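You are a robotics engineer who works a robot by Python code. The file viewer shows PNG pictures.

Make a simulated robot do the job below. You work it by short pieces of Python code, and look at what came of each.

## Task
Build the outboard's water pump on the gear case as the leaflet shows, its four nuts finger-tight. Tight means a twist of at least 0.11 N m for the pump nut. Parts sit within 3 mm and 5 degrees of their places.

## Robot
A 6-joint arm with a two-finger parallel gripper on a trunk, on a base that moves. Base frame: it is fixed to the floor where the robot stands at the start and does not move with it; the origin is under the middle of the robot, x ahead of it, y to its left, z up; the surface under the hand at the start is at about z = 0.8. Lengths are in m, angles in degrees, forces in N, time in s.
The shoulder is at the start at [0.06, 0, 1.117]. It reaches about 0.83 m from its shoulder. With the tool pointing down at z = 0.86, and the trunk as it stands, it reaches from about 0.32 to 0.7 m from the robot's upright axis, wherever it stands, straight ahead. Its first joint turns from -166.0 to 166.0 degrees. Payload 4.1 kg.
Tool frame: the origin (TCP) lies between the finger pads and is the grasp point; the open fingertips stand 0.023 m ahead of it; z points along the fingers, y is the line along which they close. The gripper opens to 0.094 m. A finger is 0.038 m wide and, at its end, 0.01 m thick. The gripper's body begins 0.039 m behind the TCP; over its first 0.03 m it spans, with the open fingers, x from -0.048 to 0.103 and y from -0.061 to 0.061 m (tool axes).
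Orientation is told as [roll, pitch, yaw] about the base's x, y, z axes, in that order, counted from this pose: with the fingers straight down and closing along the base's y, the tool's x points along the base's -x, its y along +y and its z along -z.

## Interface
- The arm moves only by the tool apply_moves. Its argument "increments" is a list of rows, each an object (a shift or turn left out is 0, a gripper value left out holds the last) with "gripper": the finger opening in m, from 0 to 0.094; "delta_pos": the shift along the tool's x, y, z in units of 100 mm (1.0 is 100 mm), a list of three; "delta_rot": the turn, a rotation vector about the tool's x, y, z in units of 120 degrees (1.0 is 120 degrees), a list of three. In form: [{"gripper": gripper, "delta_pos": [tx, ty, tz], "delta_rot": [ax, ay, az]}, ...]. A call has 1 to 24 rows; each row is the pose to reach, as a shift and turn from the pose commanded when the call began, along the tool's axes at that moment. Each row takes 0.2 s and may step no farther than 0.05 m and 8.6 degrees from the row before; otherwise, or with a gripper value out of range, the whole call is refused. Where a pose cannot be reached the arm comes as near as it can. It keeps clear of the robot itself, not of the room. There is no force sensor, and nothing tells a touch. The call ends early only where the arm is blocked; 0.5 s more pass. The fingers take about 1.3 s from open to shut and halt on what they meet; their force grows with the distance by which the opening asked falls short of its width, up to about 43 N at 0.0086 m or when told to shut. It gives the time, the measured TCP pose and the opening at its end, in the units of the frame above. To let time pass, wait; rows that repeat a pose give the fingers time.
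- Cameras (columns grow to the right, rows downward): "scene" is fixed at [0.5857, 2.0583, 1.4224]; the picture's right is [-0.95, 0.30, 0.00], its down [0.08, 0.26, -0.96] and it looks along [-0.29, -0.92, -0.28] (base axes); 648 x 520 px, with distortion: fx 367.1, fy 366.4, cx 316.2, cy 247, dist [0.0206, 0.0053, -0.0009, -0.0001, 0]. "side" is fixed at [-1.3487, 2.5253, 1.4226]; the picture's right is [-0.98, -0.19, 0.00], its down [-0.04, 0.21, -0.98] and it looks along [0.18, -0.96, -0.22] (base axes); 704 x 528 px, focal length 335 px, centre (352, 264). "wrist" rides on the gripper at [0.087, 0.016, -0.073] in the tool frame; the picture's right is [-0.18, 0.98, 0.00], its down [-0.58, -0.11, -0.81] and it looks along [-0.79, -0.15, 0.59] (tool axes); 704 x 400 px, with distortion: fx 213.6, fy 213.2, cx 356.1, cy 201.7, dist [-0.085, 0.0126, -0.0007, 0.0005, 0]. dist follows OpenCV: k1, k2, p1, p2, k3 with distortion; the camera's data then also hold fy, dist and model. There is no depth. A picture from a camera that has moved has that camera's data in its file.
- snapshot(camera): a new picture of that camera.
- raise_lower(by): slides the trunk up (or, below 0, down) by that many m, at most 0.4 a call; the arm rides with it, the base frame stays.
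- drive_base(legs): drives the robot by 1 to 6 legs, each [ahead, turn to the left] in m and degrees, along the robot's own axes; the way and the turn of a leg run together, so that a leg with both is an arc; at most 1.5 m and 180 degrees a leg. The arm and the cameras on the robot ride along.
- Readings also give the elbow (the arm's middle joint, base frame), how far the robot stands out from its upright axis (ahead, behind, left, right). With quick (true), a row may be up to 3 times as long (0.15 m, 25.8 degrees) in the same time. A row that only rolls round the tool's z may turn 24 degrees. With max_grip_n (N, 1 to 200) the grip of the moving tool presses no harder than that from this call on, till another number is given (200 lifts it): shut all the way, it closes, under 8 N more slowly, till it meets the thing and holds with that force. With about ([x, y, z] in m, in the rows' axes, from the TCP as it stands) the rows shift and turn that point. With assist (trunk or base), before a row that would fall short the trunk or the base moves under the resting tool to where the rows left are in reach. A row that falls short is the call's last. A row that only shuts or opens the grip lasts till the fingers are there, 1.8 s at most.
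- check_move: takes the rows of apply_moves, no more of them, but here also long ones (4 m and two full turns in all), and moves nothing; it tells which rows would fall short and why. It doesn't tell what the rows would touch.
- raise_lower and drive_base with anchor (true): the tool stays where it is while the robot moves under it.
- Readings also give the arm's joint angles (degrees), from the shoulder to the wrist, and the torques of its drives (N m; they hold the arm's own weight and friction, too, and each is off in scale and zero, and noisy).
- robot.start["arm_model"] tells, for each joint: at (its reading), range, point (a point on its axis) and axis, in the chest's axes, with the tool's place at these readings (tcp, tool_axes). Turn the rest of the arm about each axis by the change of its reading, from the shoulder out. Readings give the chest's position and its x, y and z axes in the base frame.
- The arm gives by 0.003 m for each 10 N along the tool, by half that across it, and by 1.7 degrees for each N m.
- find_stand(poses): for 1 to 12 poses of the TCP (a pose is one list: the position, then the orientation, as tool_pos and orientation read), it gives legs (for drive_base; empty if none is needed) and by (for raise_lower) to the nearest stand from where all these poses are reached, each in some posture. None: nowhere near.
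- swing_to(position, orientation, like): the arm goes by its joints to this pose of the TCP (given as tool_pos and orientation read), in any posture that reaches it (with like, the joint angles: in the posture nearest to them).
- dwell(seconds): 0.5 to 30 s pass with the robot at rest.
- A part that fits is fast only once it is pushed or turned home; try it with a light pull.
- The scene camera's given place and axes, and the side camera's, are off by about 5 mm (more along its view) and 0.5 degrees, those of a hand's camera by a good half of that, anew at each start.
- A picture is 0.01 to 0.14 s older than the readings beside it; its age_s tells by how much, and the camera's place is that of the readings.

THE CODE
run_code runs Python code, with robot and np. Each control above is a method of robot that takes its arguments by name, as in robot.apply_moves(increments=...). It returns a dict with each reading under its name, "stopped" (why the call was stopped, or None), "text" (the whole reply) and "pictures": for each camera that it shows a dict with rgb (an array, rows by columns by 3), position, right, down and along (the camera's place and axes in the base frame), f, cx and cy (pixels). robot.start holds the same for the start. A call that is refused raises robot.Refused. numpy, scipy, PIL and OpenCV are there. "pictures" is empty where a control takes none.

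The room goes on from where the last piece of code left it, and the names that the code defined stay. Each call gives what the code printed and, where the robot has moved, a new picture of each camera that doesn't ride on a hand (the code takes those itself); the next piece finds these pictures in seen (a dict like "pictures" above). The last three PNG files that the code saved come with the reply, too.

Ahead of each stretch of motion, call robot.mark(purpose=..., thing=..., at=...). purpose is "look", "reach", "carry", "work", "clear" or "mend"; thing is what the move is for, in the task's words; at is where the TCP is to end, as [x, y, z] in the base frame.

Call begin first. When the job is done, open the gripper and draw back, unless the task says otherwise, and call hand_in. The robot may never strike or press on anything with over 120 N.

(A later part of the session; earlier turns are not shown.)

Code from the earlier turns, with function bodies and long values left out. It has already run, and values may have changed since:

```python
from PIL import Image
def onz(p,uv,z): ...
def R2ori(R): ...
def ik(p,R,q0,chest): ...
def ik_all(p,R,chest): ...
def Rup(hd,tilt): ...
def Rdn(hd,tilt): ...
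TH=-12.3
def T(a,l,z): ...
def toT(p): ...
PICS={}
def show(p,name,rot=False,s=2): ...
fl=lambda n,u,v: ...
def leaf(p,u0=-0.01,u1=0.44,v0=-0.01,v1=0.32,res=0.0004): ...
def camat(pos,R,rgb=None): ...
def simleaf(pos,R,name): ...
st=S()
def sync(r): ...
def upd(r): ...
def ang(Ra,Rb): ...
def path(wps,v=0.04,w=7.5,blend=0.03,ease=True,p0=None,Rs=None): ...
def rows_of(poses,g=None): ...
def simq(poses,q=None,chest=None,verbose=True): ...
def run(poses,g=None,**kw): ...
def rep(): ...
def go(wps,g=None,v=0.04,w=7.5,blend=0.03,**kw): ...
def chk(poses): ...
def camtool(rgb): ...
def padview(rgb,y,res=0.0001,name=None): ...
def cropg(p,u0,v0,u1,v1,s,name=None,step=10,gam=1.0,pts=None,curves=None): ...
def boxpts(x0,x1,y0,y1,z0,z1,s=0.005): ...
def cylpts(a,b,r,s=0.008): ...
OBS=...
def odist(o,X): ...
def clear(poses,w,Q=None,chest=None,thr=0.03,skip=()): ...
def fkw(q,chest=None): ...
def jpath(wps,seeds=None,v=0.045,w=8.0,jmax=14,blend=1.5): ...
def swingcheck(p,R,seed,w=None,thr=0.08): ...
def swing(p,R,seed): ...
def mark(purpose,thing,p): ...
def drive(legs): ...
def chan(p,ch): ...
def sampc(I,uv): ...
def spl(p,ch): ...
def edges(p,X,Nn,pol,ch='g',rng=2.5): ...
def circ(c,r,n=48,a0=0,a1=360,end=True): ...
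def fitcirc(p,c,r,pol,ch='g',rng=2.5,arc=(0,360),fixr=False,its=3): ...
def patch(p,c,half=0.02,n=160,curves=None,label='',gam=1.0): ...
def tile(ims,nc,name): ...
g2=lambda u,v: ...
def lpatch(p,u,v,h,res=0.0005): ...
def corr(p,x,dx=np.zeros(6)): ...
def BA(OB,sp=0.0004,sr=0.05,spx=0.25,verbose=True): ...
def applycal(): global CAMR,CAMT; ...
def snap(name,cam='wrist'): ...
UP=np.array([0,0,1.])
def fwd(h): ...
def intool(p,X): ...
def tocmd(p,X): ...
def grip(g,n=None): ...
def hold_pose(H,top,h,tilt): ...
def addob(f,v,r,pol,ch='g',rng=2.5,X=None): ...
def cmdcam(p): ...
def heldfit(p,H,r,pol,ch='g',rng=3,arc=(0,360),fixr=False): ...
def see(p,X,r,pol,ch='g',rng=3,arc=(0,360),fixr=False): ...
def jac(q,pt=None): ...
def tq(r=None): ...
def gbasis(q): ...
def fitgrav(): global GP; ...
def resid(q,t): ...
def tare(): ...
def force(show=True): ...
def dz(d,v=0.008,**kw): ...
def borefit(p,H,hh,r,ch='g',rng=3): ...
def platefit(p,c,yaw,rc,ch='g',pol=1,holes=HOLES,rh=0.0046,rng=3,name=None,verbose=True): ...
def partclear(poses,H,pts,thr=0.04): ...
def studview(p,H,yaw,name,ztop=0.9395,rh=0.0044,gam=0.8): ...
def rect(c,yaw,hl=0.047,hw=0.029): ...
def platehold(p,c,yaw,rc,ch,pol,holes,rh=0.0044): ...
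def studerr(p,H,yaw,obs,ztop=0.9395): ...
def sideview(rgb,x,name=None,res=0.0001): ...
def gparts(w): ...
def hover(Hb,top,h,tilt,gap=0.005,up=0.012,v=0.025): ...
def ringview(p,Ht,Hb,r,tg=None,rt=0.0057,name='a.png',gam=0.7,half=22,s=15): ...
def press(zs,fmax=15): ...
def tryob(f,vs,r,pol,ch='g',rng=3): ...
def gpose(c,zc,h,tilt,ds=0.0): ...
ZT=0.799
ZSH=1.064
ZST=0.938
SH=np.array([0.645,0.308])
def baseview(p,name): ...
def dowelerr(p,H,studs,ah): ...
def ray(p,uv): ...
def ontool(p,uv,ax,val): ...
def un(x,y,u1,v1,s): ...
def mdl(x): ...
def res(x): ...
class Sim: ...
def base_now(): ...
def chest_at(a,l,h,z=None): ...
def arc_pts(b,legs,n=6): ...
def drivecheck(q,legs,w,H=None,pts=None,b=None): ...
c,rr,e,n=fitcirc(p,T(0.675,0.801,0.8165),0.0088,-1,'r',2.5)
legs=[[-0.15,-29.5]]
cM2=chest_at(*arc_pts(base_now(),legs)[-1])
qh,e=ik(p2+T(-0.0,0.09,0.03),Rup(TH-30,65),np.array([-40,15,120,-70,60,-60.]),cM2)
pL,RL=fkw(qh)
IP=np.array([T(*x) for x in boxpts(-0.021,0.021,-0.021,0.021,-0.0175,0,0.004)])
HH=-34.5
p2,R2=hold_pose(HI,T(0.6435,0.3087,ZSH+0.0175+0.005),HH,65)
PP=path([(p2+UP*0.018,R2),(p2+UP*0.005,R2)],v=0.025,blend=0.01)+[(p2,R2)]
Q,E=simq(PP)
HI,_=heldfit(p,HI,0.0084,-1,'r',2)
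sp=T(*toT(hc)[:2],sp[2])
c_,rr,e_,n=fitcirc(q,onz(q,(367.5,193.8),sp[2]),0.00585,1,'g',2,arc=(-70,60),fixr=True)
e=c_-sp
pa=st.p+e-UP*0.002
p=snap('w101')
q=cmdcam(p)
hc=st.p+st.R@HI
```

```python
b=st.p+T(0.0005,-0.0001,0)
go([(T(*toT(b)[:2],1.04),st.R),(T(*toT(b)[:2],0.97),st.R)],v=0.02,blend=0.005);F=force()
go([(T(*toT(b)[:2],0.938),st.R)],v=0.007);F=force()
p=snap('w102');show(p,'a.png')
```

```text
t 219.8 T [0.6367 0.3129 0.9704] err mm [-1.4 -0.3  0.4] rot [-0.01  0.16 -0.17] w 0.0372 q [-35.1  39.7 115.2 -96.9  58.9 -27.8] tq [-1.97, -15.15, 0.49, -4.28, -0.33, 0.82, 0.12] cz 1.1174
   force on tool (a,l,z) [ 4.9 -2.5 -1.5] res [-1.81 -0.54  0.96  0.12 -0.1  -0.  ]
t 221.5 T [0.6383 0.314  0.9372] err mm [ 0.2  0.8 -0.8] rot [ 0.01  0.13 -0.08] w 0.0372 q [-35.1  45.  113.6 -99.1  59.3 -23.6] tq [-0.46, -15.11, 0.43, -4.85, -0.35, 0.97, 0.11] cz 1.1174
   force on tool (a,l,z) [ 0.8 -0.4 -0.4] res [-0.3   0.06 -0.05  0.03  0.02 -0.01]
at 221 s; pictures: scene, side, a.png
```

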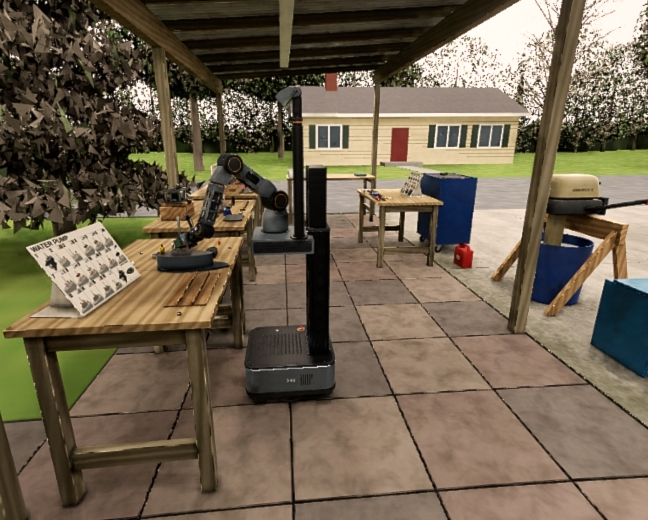

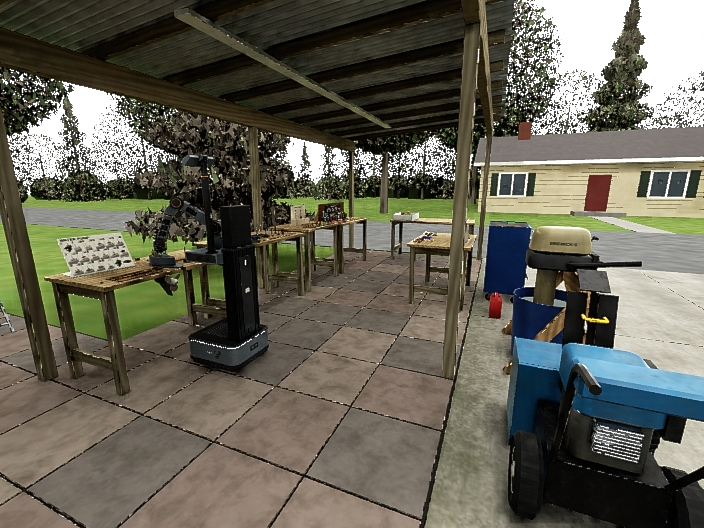

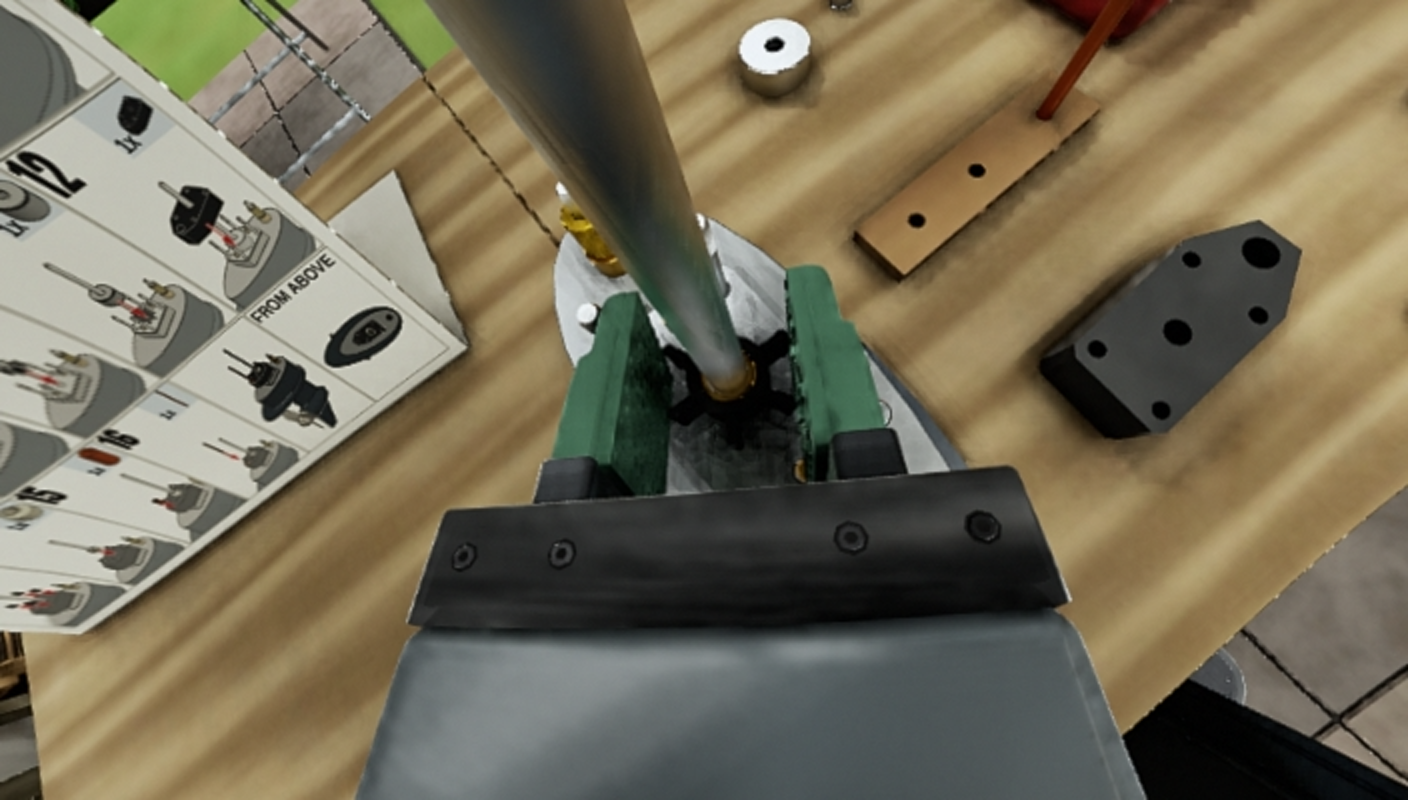

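```python
tare();F=press([0.932,0.9285],fmax=3)
p=snap('w103a')
mark('clear','impeller',st.p+UP*0.05)
pz=st.p+fwd(HH+90)*0.0004+UP*(0.001 if F[2]>3 else 0)
run([(pz,st.R)]*2,g=0.0408);force()
p=snap('w103')
c,rr,e,n=fitcirc(p,T(*SH,0.914),0.0084,-1,'r',2.5,arc=(90,300));print(toT(c),rr,e,n)
Image.fromarray(np.hstack([cropg(x,320,140,410,240,7,step=0,gam=0.5,curves=[circ(T(*SH,0.914),0.0084)[0]]) for x in (PICS['w103a'],p)])).save('a.png')
```

```text
t 221.9 T [0.6379 0.315  0.9323] err mm [-0.2  1.9  0.3] rot [0.04 0.1  0.11] w 0.0372 q [-35.1  45.8 113.3 -99.3  59.4 -23. ] tq [-0.93, -16.12, 0.33, -4.54, -0.42, 0.99, 0.11] cz 1.1174
   force on tool (a,l,z) [ 1.  -0.9 -0.9] res [-0.47 -0.93  0.25 -0.08  0.02  0.  ]
t 222.5 T [0.6379 0.3129 0.9279] err mm [-0.2 -0.3 -0.6] rot [0.01 0.13 0.12] w 0.0372 q [-35.1  46.5 113.  -99.6  59.5 -22.5] tq [-0.68, -15.48, 0.41, -4.52, -0.35, 1.04, 0.11] cz 1.1174
   force on tool (a,l,z) [ 0.8 -0.3 -0.7] res [-0.22 -0.22  0.22 -0.02  0.06 -0.  ]
t 223.1 T [0.6375 0.3149 0.9286] err mm [-0.8  1.4  0.1] rot [0.1  0.04 0.09] w 0.0409 q [-35.1  46.6 112.9 -99.6  59.5 -22.5] tq [-0.41, -14.4, 0.42, -3.72, 0.12, 1.13, 0.0] cz 1.1174
   force on tool (a,l,z) [ 3.4  1.3 -0.5] res [ 0.05  0.88  1.02  0.45  0.15 -0.11]
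[0.6451 0.3087 0.914 ] 0.008445441017759974 0.2418000364689697 31
at 223 s; pictures: scene, side, a.png
```

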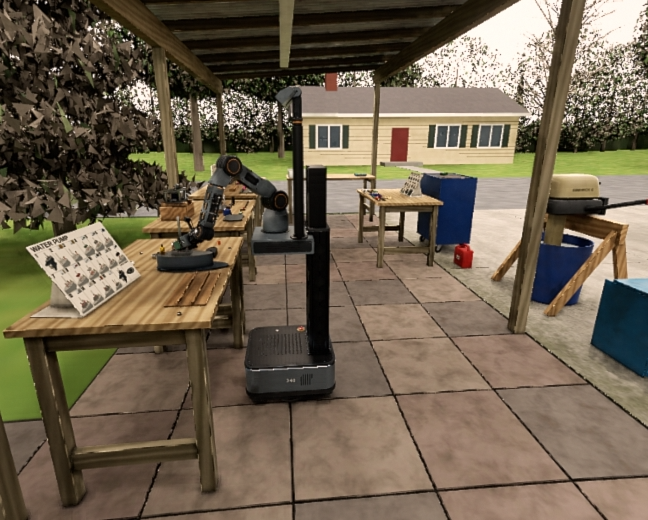

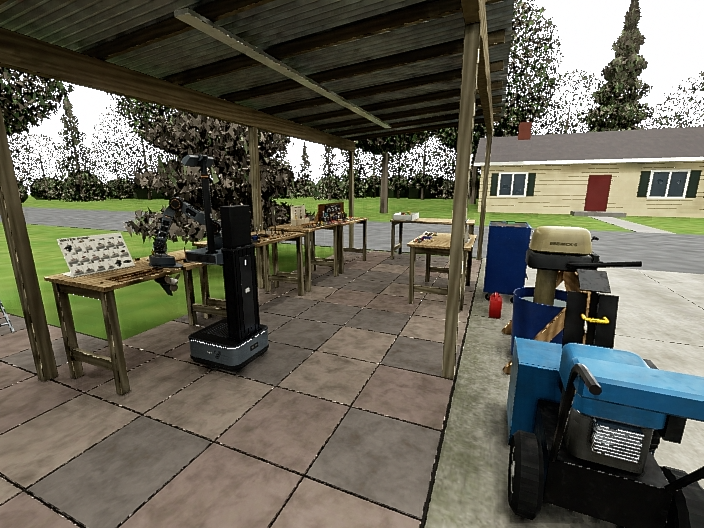

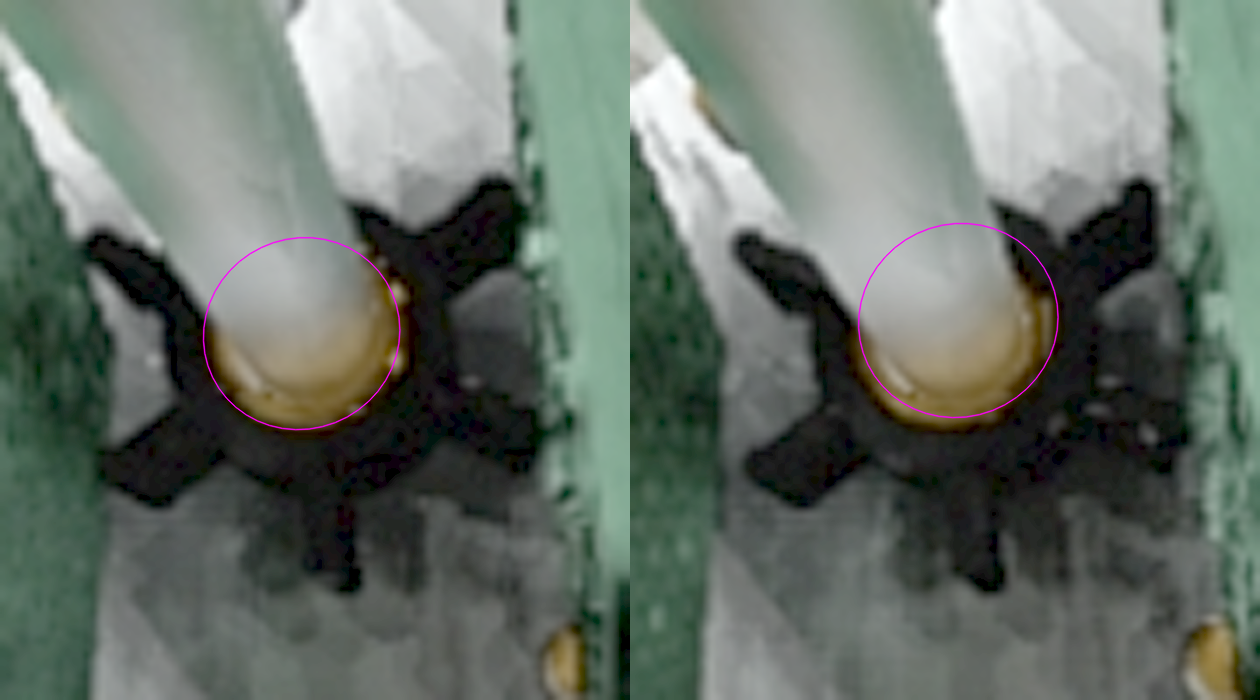

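```python
CUP=(0.8313,0.1312)
for nm in ['w75','w102','w86','w65']:
    q=PICS[nm];c,rr,e,n=fitcirc(q,T(*CUP,0.8192),0.025,-1,'b',3);c2,r2,e2,n2=fitcirc(q,T(*CUP,0.8192),0.0064,1,'b',3);print(nm,toT(c),rr,e,n,toT(c2),r2)
OBS['imp']=('c',*SH,0.021,0.914)
for h in [-12,-15,-20]:
    pg,Rg=gpose(CUP,0.8192-0.012,h,62,0.0);S=ik_all(pg,Rg,st.chest);print(h,S)
    if S: clear([(pg,Rg)],0.062,[S[0]],skip=('cup',))
for zc in [0.91,0.905]:
  for ds in [-0.002,0.002]:
    p4,R4=gpose(SH,zc,0,62,ds);S=ik_all(p4,R4,st.chest);print(zc,ds,S[0],end=' ');clear([(p4,R4)],0.0495,[S[0]],thr=0.015)
cropg(PICS['w75'],225,30,305,110,10,'a.png',step=0,curves=[circ(T(*CUP,0.8192),0.025)[0],circ(T(*CUP,ZT),0.025)[0]])
```

```text
w75 [0.8331 0.132  0.8192] 0.02396876758702613 0.19602428214085643 43 [0.8326 0.1319 0.8192] 0.006631845983242032
w102 [0.8307 0.1314 0.8192] 0.023775498910227642 0.39805089855711334 48 [0.8307 0.1314 0.8192] 0.0065111099756919415
w86 [0.8332 0.1312 0.8192] 0.02397455779901227 0.17252909602410543 48 [0.8329 0.1312 0.8192] 0.006523721994366862
w65 [0.833  0.1318 0.8192] 0.025861888193944478 0.4007327236759938 22 [0.8336 0.1312 0.8192] 0.007212572381995376
-12 [array([   1.,   68.,   84., -163.,   35.,   -9.]), array([  1.,  68.,  84.,  17., -35., 171.])]
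clear: fing-table 8.7@0, body-table 22.5@0
-15 [array([   0.,   68.,   84., -157.,   36.,  -12.]), array([ -0.,  68.,  84.,  23., -36., 168.])]
clear: fing-table 8.7@0, body-table 22.5@0
-20 [array([  -2.,   69.,   82., -146.,   36.,  -18.]), array([ -2.,  69.,  82.,  34., -36., 162.])]
clear: fing-table 8.7@0, arm-case 21.4@0, body-table 22.5@0
0.91 -0.002 [ -24.   38.  129. -152.   50.   -7.] clear: fing-NL 1.5@0, fing-NR 1.5@0, fing-imp 4.5@0, cam-shaft 6.5@0, body-NL 11.8@0, body-NR 11.8@0, fing-base 14.0@0
0.91 0.002 [ -24.   38.  130. -152.   51.   -7.] clear: fing-NL 1.5@0, fing-NR 1.5@0, fing-imp 4.5@0, cam-shaft 10.5@0, fing-base 14.0@0
0.905 -0.002 [ -24.   39.  129. -152.   51.   -6.] clear: fing-NL 1.5@0, fing-NR 1.5@0, fing-imp 4.5@0, cam-shaft 6.5@0, fing-base 9.0@0, body-NL 9.5@0, body-NR 9.5@0, fing-FL 13.9@0, fing-FR 13.9@0
0.905 0.002 [ -24.   39.  129. -152.   51.   -6.] clear: fing-NL 1.5@0, fing-NR 1.5@0, fing-imp 4.5@0, fing-base 9.0@0, cam-shaft 10.5@0, body-NL 13.0@0, body-NR 13.0@0
at 223 s; pictures: a.png
```

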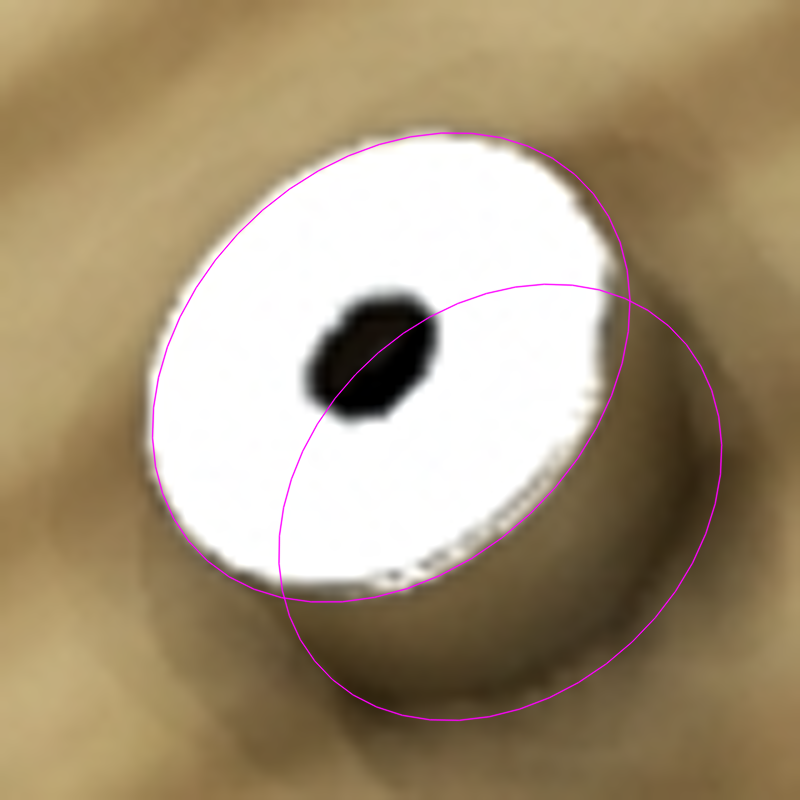

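```python
CUP=(0.8322,0.1313)
pg,Rg=gpose(CUP,0.8192-0.007,-16,61,-0.0005)
w1=(st.p+fwd(HH+90)*0.0005+UP*0.048,st.R)
P1=path([(st.p+fwd(HH+90)*0.0005+UP*0.005,st.R),w1],v=0.018,blend=0.0,ease=False)
P2=path([(w1[0]-fwd(HH)*0.045+UP*0.012,st.R),(T(0.585,0.27,0.995),Rup(TH-28,64)),(T(0.64,0.17,0.985),Rup(TH-24,62)),(pg+T(-0.02,0.005,0.08),Rup(TH-18,61)),(pg+UP*0.02,Rg)],v=0.035,blend=0.015,p0=w1[0],Rs=w1[1])
PP=P1+P2;G=[0.0408]*(len(P1)+1)+[0.06]*(len(P2)-1);Q,E=simq(PP);clear(PP,G,Q,skip=('cup',));print(len(PP))
```

```text
n 18 maxerr 0.0 maxstep [7. 6. 8. 9. 3. 4.] min [ -40.   27.   85. -153.   33.  -29.] max [ -0.  64. 134. -93.  61. -15.] end [  -0.   64.   85. -153.   33.  -15.]
clear: fing-NR 0.0@0, fing-FL 3.2@0, fing-imp 4.0@0, fing-shaft 7.9@5, body-NL 8.8@0, cam-shaft 11.7@0, fing-NL 12.0@0, fing-base 21.5@0, fing-d2 23.1@0, fing-d1 25.4@0, fing-FR 27.9@0, body-shaft 28.7@0, body-NR 29.4@0
18
at 223 s; pictures: none, as the robot has not moved
```

```python
P2=path([(w1[0]-fwd(HH)*0.06+UP*0.012,st.R),(T(0.578,0.27,0.995),Rup(TH-28,64)),(T(0.64,0.16,0.985),Rup(TH-24,62)),(pg+T(-0.02,0.005,0.08),Rup(TH-18,61)),(pg+UP*0.02,Rg)],v=0.036,blend=0.015,p0=w1[0],Rs=w1[1])
PP=P1+P2;G=[0.0408]*(len(P1)+3)+[0.06]*(len(P2)-3);Q,E=simq(PP);clear(PP[4:],G[4:],Q[4:],skip=('cup',))
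mark('reach','steel cup',pg)
run(PP,G);p=snap('w104');show(p,'a.png')
c=see(p,T(*CUP,0.8192),0.0065,1,'b',3);c2=see(p,T(*CUP,0.8192),0.024,-1,'b',3)
```

```text
n 19 maxerr 0.0 maxstep [7. 6. 8. 9. 3. 4.] min [ -42.   27.   85. -153.   33.  -29.] max [ -0.  64. 135. -91.  62. -14.] end [  -0.   64.   85. -153.   33.  -15.]
clear: fing-shaft 14.0@2, fing-NL 25.5@0, fing-NR 29.2@3
t 227.5 T [0.8213 0.1351 0.8598] err mm [-0.9  0.9 -0.2] rot [ 0.1   0.29 -0.29] w 0.0601 q [  -0.6   64.5   85.6 -152.    32.9  -15.6] tq [0.05, -19.93, 0.48, -6.03, -0.12, 0.95, 0.11] cz 1.1174
seen [0.8318 0.1306 0.8192] r 7.13 e 0.25 48 cmd [0.8315 0.1309 0.8198]
seen [0.8318 0.1308 0.8192] r 23.91 e 0.16 48 cmd [0.8315 0.1311 0.8198]
at 228 s; pictures: scene, side, a.png
```

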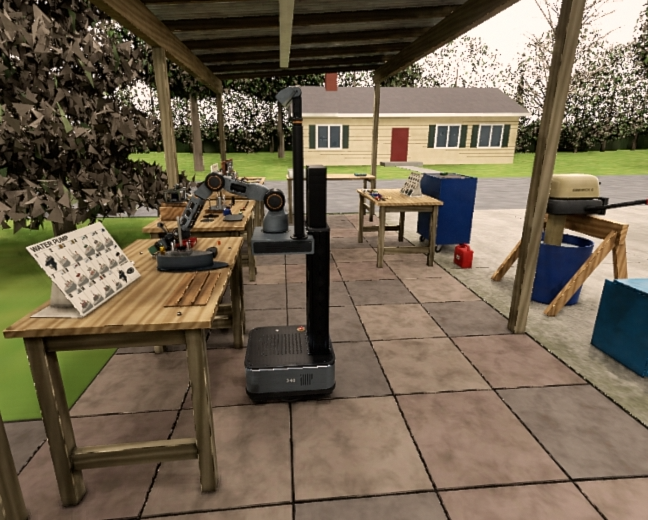

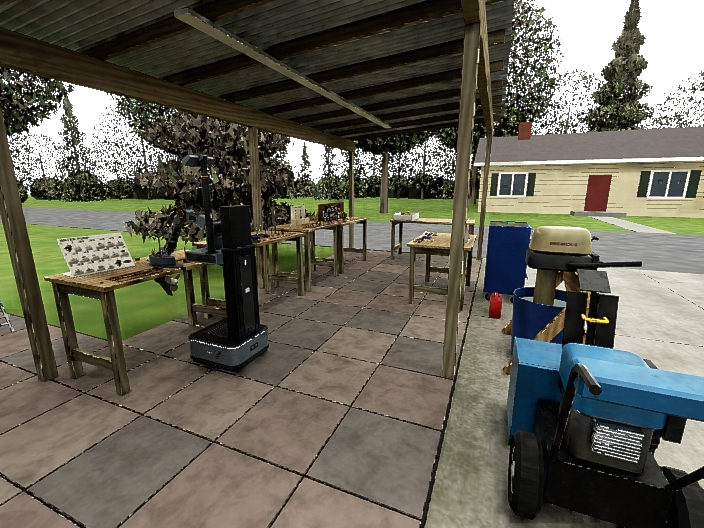

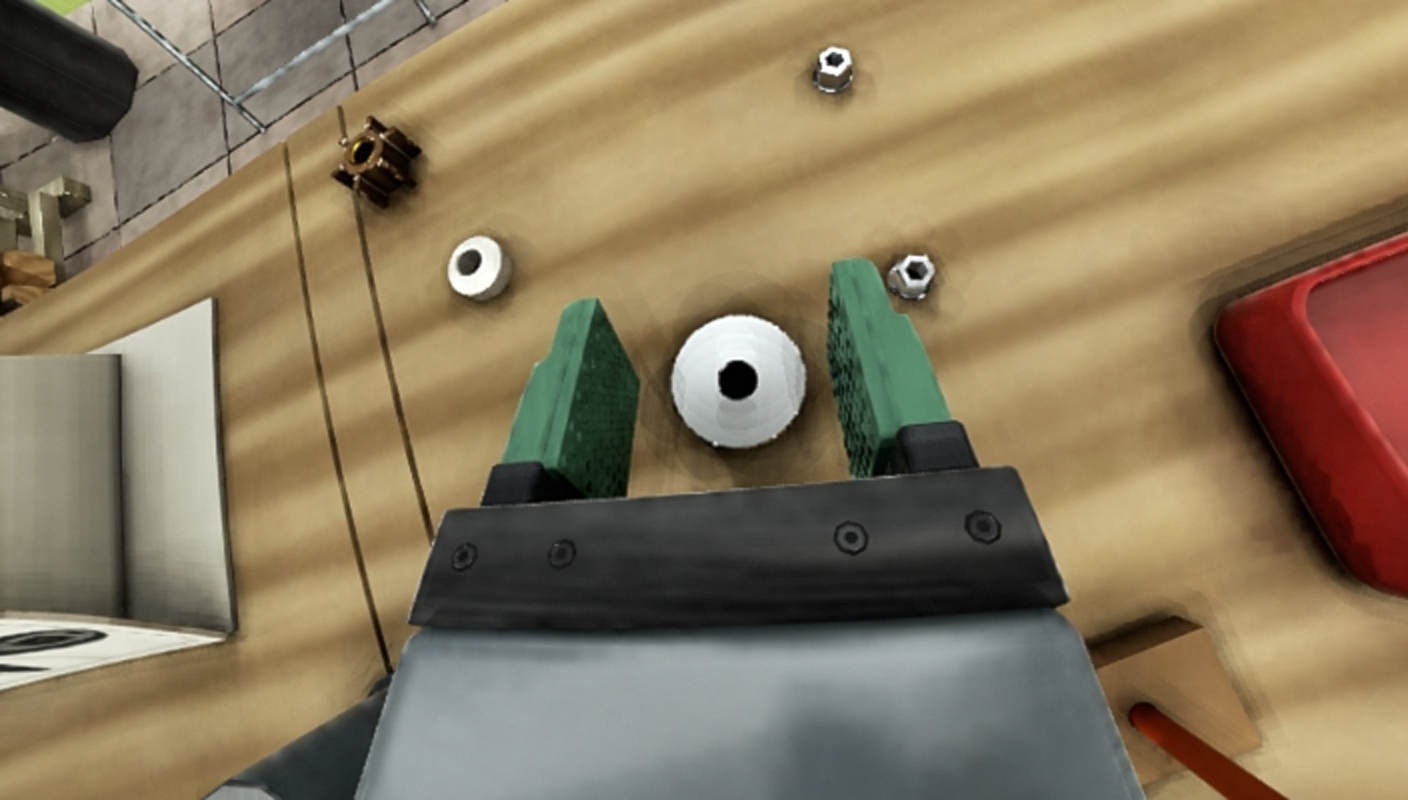

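```python
cc=toT(c2);pg,Rg=gpose((cc[0]-0.0003,cc[1]),0.8192-0.0072,-16,61,-0.001)
go([(pg,Rg)],v=0.012);p=snap('w105');c2=see(p,T(*CUP,0.8192),0.024,-1,'b',3);print(toT(c2-(st.p+st.R@np.array([-0.019,0,0.023])))*1000)
grip(0.0,20);p=snap('w106')
c,rr,e,n=fitcirc(p,T(*CUP,0.8192),0.007,1,'b',3);HC=intool(p,c);print(HC*1000,rr,e)
CP=np.array([T(*x) for x in boxpts(-0.024,0.024,-0.024,0.024,-0.02,0,0.004)])
p2,R2=hold_pose(HC,T(0.6432,0.3087,ZSH+0.004+0.005),0,61)
wps=[(st.p+UP*0.04,st.R),(T(0.72,0.17,1.07),Rup(TH-14,61)),(p2+UP*0.04+T(0.02,-0.07,0),Rup(TH-5,61)),(p2+UP*0.038,R2),(p2+UP*0.022,R2)]
PP=path(wps,v=0.04,blend=0.015);Q,E=simq(PP);clear(PP,0.048,Q,skip=('cup',));partclear(PP[1:],HC,CP);print(Q.round()[::2])
cropg(p,320,140,420,240,8,'b.png',curves=[circ(c,rr)[0],circ(c,0.024)[0]],step=0)
```

```text
t 228.3 T [0.8203 0.136  0.8388] err mm [-1.5  2.1 -1. ] rot [ 0.1   0.29 -0.29] w 0.0601 q [  -0.6   67.6   83.6 -152.8   34.   -14.6] tq [-0.71, -19.8, 0.33, -5.58, -0.11, 1.11, 0.12] cz 1.1174
seen [0.831  0.13   0.8192] r 23.68 e 0.21 48 cmd [0.8308 0.1308 0.8201]
[-1.4323 -0.0149  8.1193]
t 229.8 T [0.8201 0.1361 0.8387] err mm [-1.6  2.3 -1.1] rot [ 0.1   0.29 -0.19] w 0.047 q [  -0.6   67.6   83.6 -152.8   34.   -14.6] tq [-0.63, -19.57, 0.39, -5.85, -0.07, 0.99, 0.07] cz 1.1174
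[-12.1738  -0.1197  18.573 ] 0.007159817245576665 0.22943507951138084
n 13 maxerr 0.0 maxstep [5. 7. 7. 5. 2. 5.] min [ -24.    5.   85. -153.   22.  -44.] max [  -0.   65.  130. -122.   33.  -15.] end [ -24.    7.  130. -125.   26.  -39.]
clear: fing-shaft 29.6@12
part: {'cup': (np.float64(33.6), 0), 'shaft': (np.float64(11.0), 11)}
[[  -0.   65.   85. -153.   33.  -15.]
 [  -1.   51.   98. -151.   32.  -16.]
 [  -3.   38.  109. -148.   30.  -19.]
 [  -5.   24.  117. -140.   26.  -27.]
 [ -10.   12.  125. -135.   23.  -33.]
 [ -18.    5.  129. -125.   23.  -43.]
 [ -24.    7.  130. -125.   26.  -39.]]
at 230 s; pictures: scene, side, b.png
```

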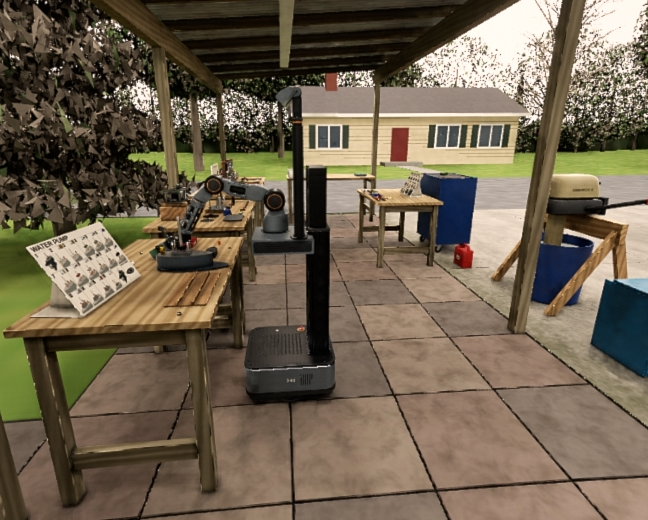

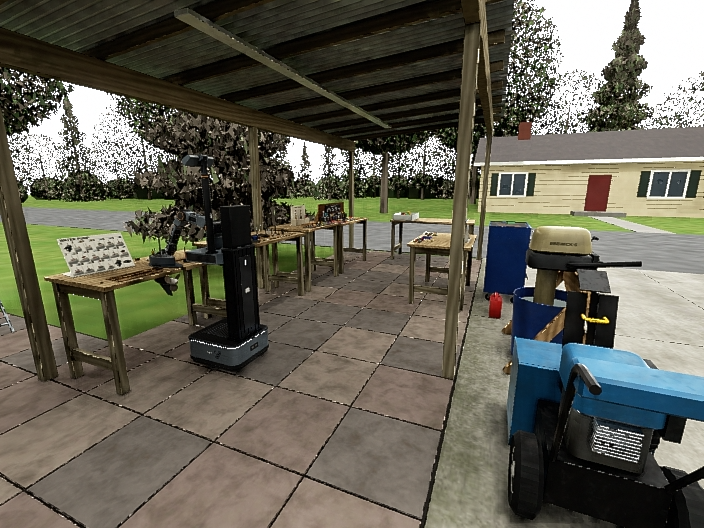

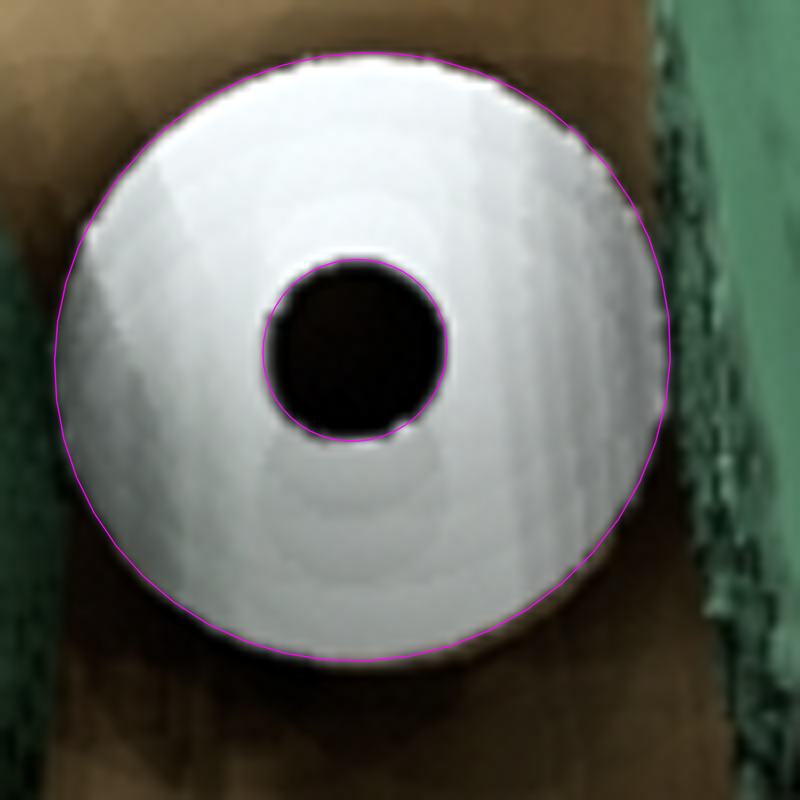

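```python
PP=PP+[(p2+UP*0.012,R2),(p2+UP*0.004,R2),(p2,R2)]
mark('carry','steel cup',hold_pose(HC,T(*SH,0.925),0,61)[0])
run(PP);force();p=snap('w107');show(p,'a.png')
q=cmdcam(p);hc=st.p+st.R@HC;sp=T(*toT(hc)[:2],ZSH+st.p[2]-st.mp[2])
cropg(q,340,160,390,210,18,'b.png',curves=[circ(hc,0.0071)[0],circ(sp,0.0044)[0]],pts=[sp],step=5,gam=0.6)
```

```text
t 233.4 T [0.6318 0.3087 1.0914] err mm [-1.   0.1 -1.3] rot [-0.1   0.23 -0.16] w 0.047 q [ -24.4   10.3  130.9 -130.4   28.8  -33.3] tq [-0.56, -10.56, 0.37, -7.19, -0.08, 0.89, 0.04] cz 1.1174
   force on tool (a,l,z) [ 3.6  0.9 -1.9] res [-0.1  -1.04  0.15  0.17  0.04 -0.07]
at 233 s; pictures: scene, side, a.png, b.png
```

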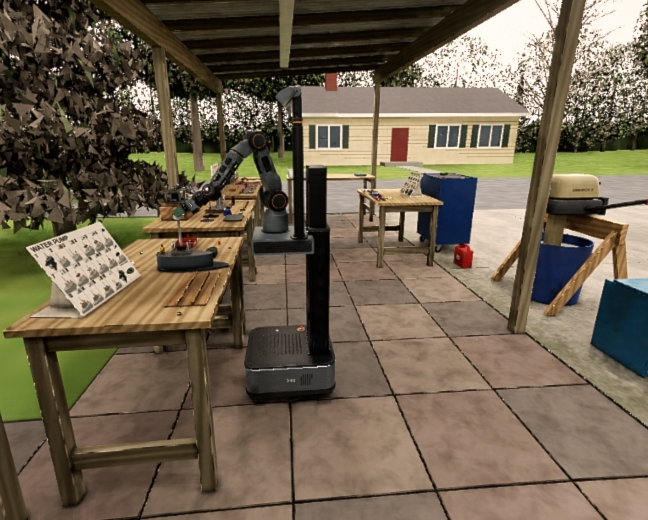

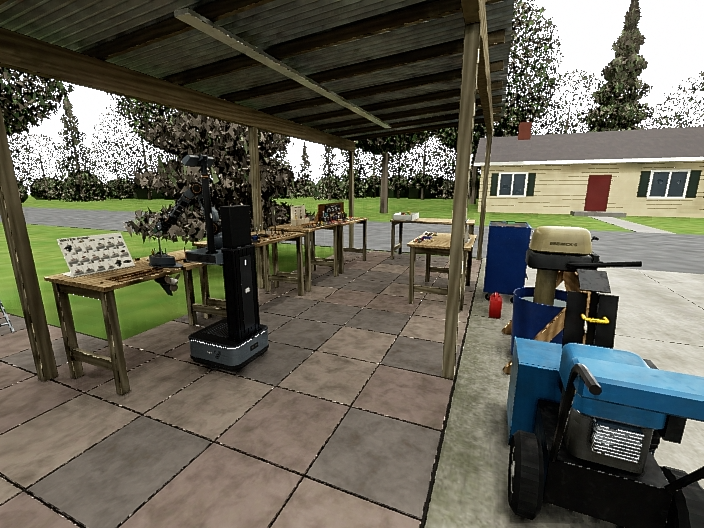

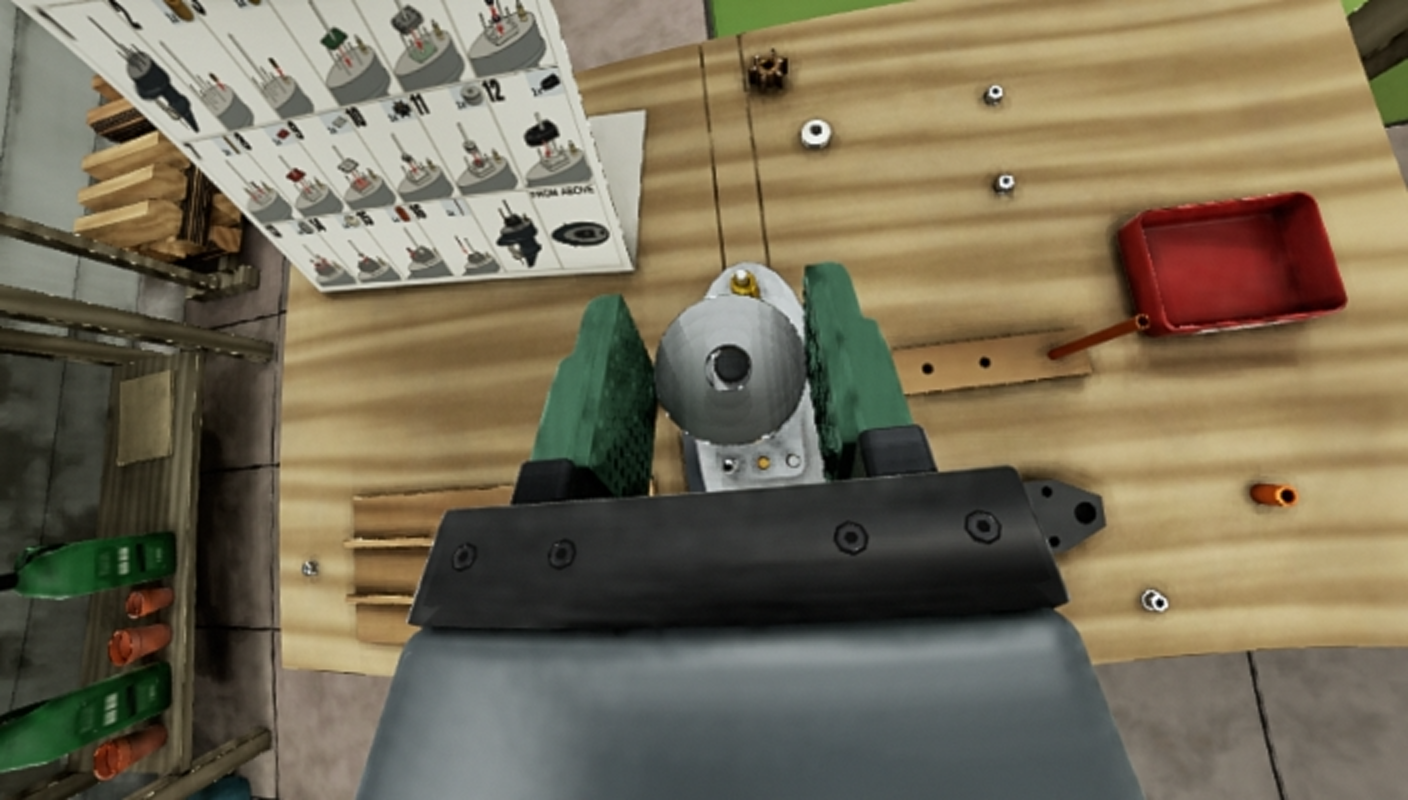

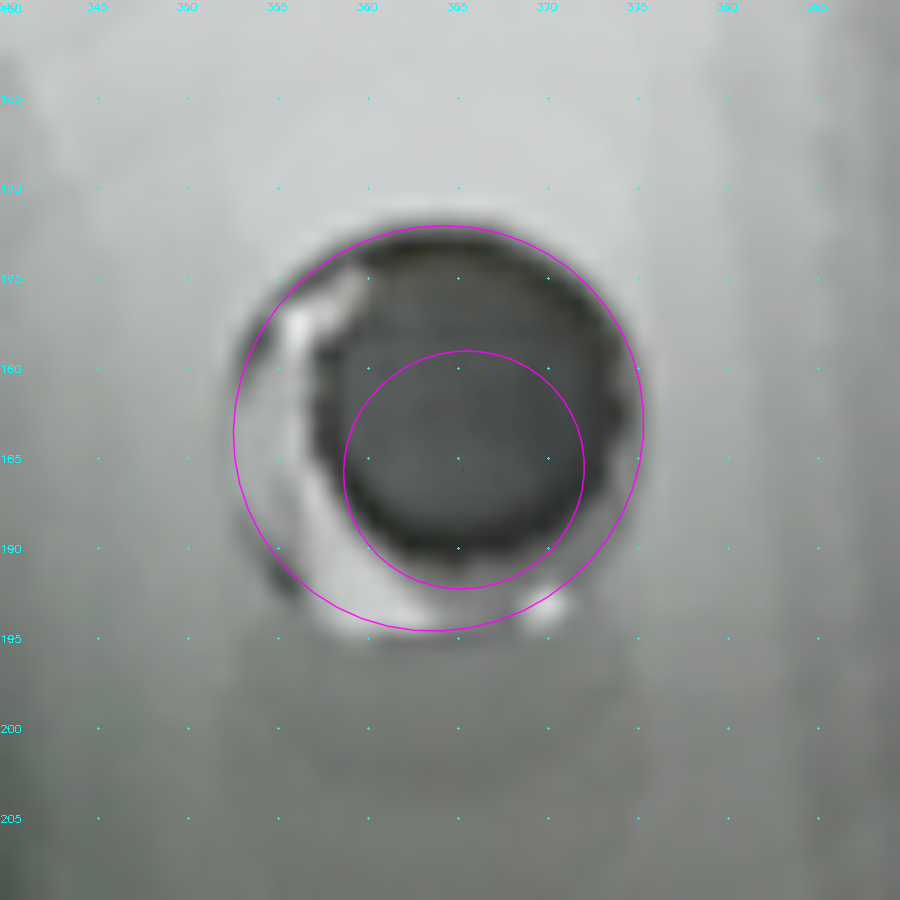

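```python
c_,rr,e_,n=fitcirc(q,onz(q,(365.5,182.0),sp[2]),0.00585,1,'g',2,arc=(70,230),fixr=True);e=c_-sp;print(toT(e)*1000,e_,n)
tare()
pa=st.p+e*0.9
run([(pa,st.R),(pa-UP*0.003,st.R),(pa-UP*0.007,st.R),(pa-UP*0.013,st.R)]);F=force()
p=snap('w108');q=cmdcam(p);hc=st.p+st.R@HC
cropg(q,320,140,420,240,8,'b.png',curves=[circ(hc,0.0071)[0],circ(hc,0.024)[0]],step=0,gam=0.7)
```

```text
[ 2.0889 -0.2776  0.    ] 0.22183087307175928 43
t 234.6 T [0.6344 0.3086 1.0784] err mm [-0.3  0.3 -1.3] rot [-0.1   0.23 -0.16] w 0.047 q [ -24.3   12.6  130.8 -133.4   30.2  -29.9] tq [-1.15, -10.87, 0.41, -6.56, -0.09, 1.07, 0.13] cz 1.1174
   force on tool (a,l,z) [ 2.9  0.1 -1.9] res [-0.59  0.1   0.41 -0.02  0.15  0.09]
at 235 s; pictures: scene, side, b.png
```

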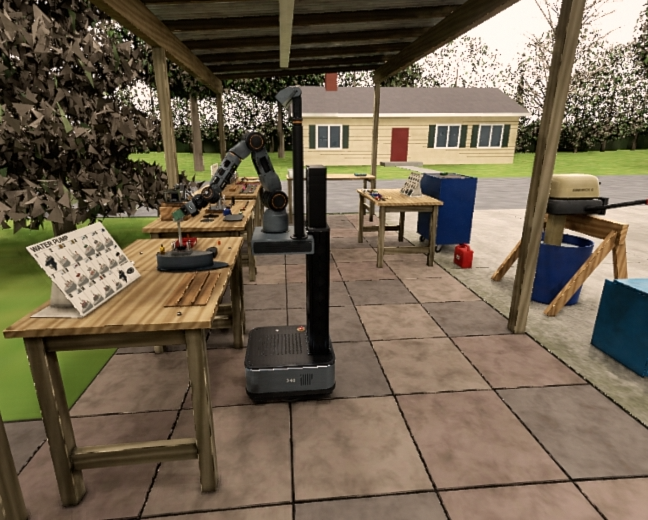

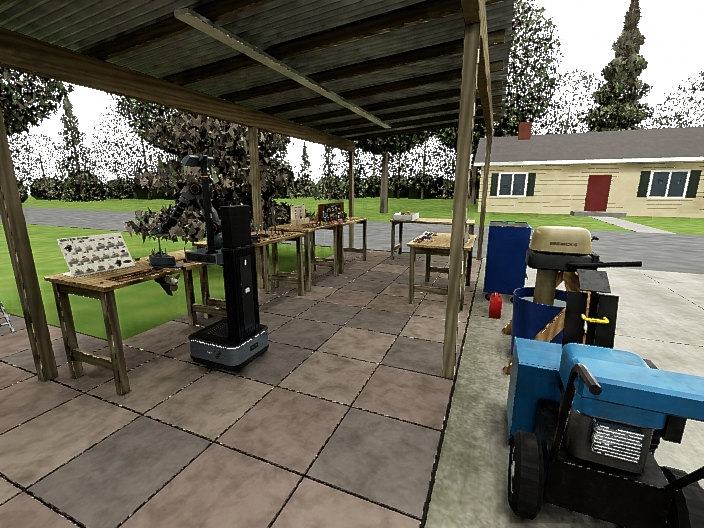

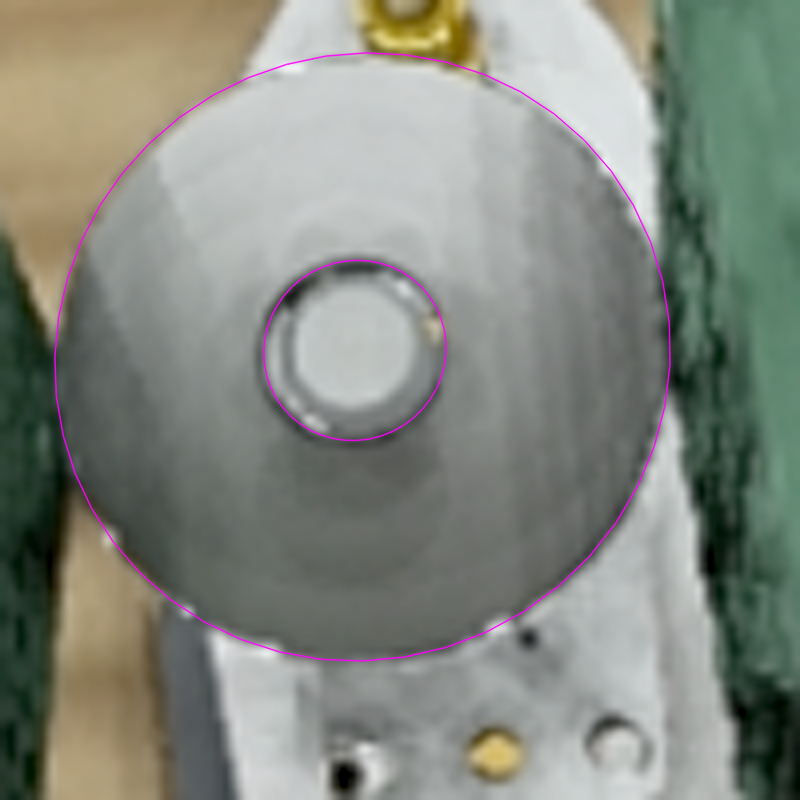

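```python
b=toT(st.p)[:2]+np.array([-0.0008,0.0003])
p4=T(*b,0.9465);clear([(p4,st.R)],0.047,thr=0.015,skip=('imp',))
go([(T(*b,0.972),st.R),(T(*b,0.958),st.R)],v=0.02,blend=0.005);tare();p=snap('w109')
q=cmdcam(p);hc=st.p+st.R@HC
cropg(q,300,100,440,250,6,'b.png',curves=[circ(hc,0.0071)[0],circ(hc,0.024)[0]],step=0,gam=0.7)
for a,l in [(0.609,0.288),(0.609,0.328),(0.681,0.288)]:
    t=see(p,T(a,l,ZST),0.003,0,'g',2.5);print('   shaft-cup',(toT(t-hc)[:2]-np.array([a,l])+SH)*1000)
```

```text
clear: fing-NR 0.2@0, fing-NL 0.9@0, cam-shaft 6.3@0
t 236.6 T [0.6335 0.3099 0.9571] err mm [-0.4  1.2 -0.9] rot [-0.19  0.04 -0.15] w 0.047 q [ -24.6   33.7  130.  -149.2   46.5   -9.8] tq [-2.5, -13.06, 0.45, -4.09, -0.44, 0.51, 0.08] cz 1.1174
seen [0.6091 0.287  0.938 ] r 2.58 e 0.47 41 cmd [0.6095 0.2867 0.9372]
   shaft-cup [ 1.1717 -2.0752]
seen [0.6089 0.329  0.938 ] r 2.38 e 0.49 44 cmd [0.609  0.3286 0.9372]
   shaft-cup [ 0.7462 -0.1343]
seen [0.681  0.2879 0.938 ] r 3.02 e 0.09 48 cmd [0.6813 0.2879 0.937 ]
   shaft-cup [ 1.0371 -0.8683]
at 237 s; pictures: scene, side, b.png
```

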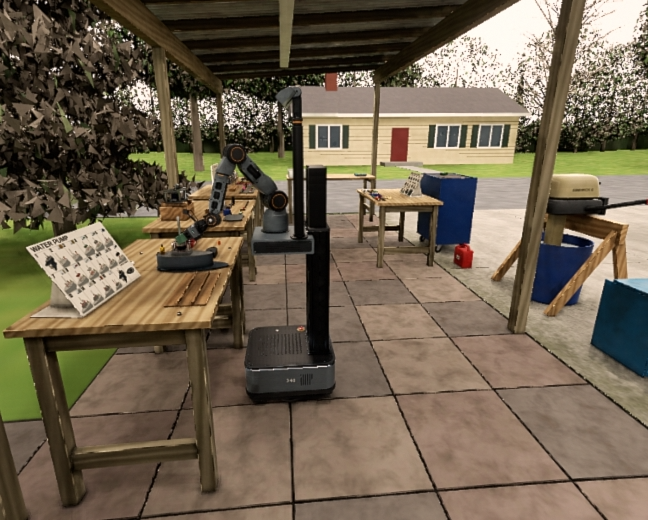

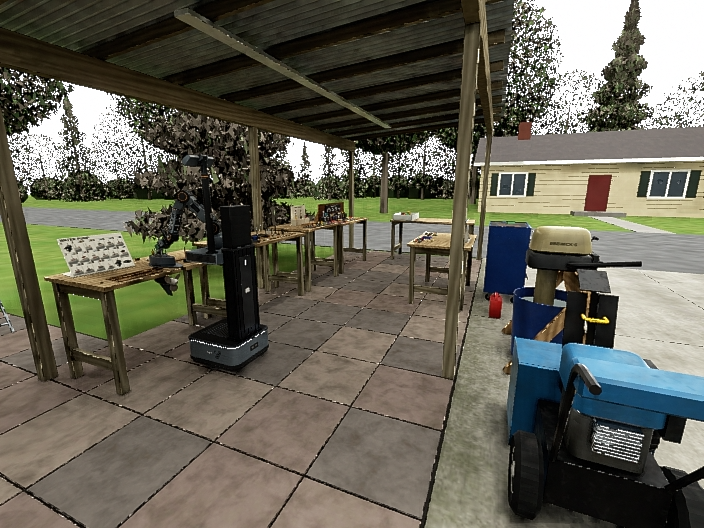

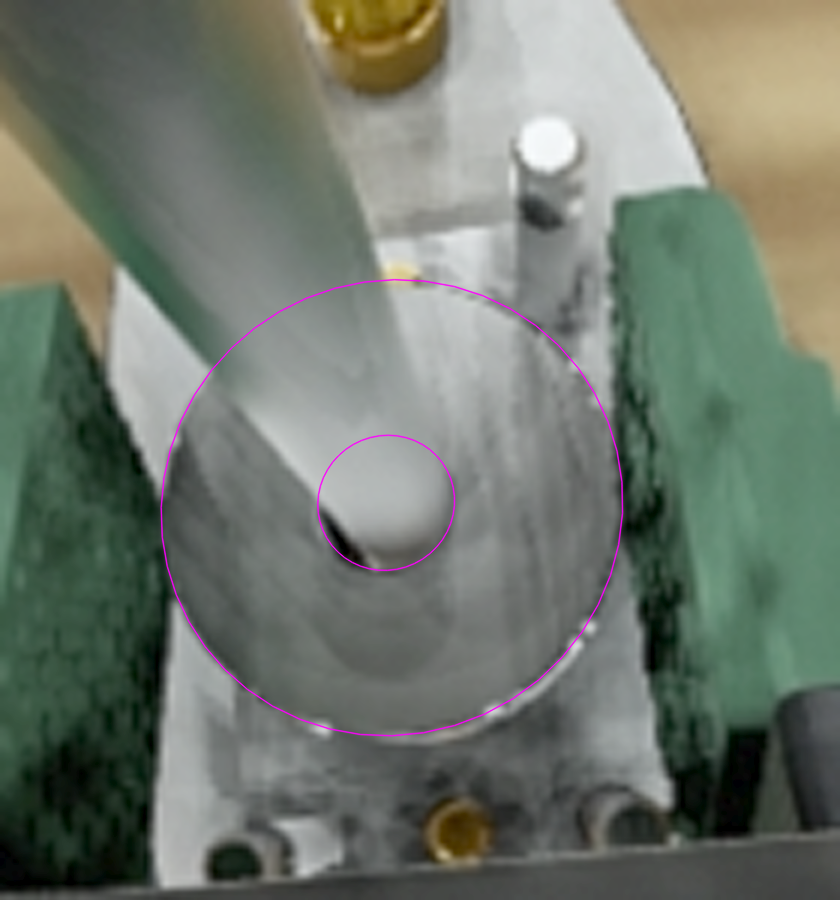

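```python
st.tare=np.zeros(6);force()
b=toT(st.p)[:2]+np.array([0.001,-0.0013])
run([(T(*b,0.957),st.R),(T(*b,0.954),st.R),(T(*b,0.951),st.R),(T(*b,0.9485),st.R)]);F=force()
p=snap('w110');q=cmdcam(p);hc=st.p+st.R@HC
cropg(q,300,100,440,250,6,'b.png',curves=[circ(hc,0.0071)[0],circ(hc,0.024)[0]],step=0,gam=0.7)
```

```text
force on tool (a,l,z) [ 1.4 -3.9  1.9] res [-1.89  0.06  0.29 -0.45 -0.56  0.  ]
t 237.8 T [0.6344 0.3089 0.9482] err mm [-0.5  1.6 -0.3] rot [-0.1   0.23 -0.16] w 0.047 q [ -24.1   35.4  129.5 -150.5   47.4   -8.6] tq [-0.52, -13.22, 0.37, -4.51, 0.03, 1.06, 0.06] cz 1.1174
   force on tool (a,l,z) [-1.1 -0.   0.7] res [ 0.09  0.12 -0.28  0.01 -0.02 -0.02]
at 238 s; pictures: scene, side, b.png
```

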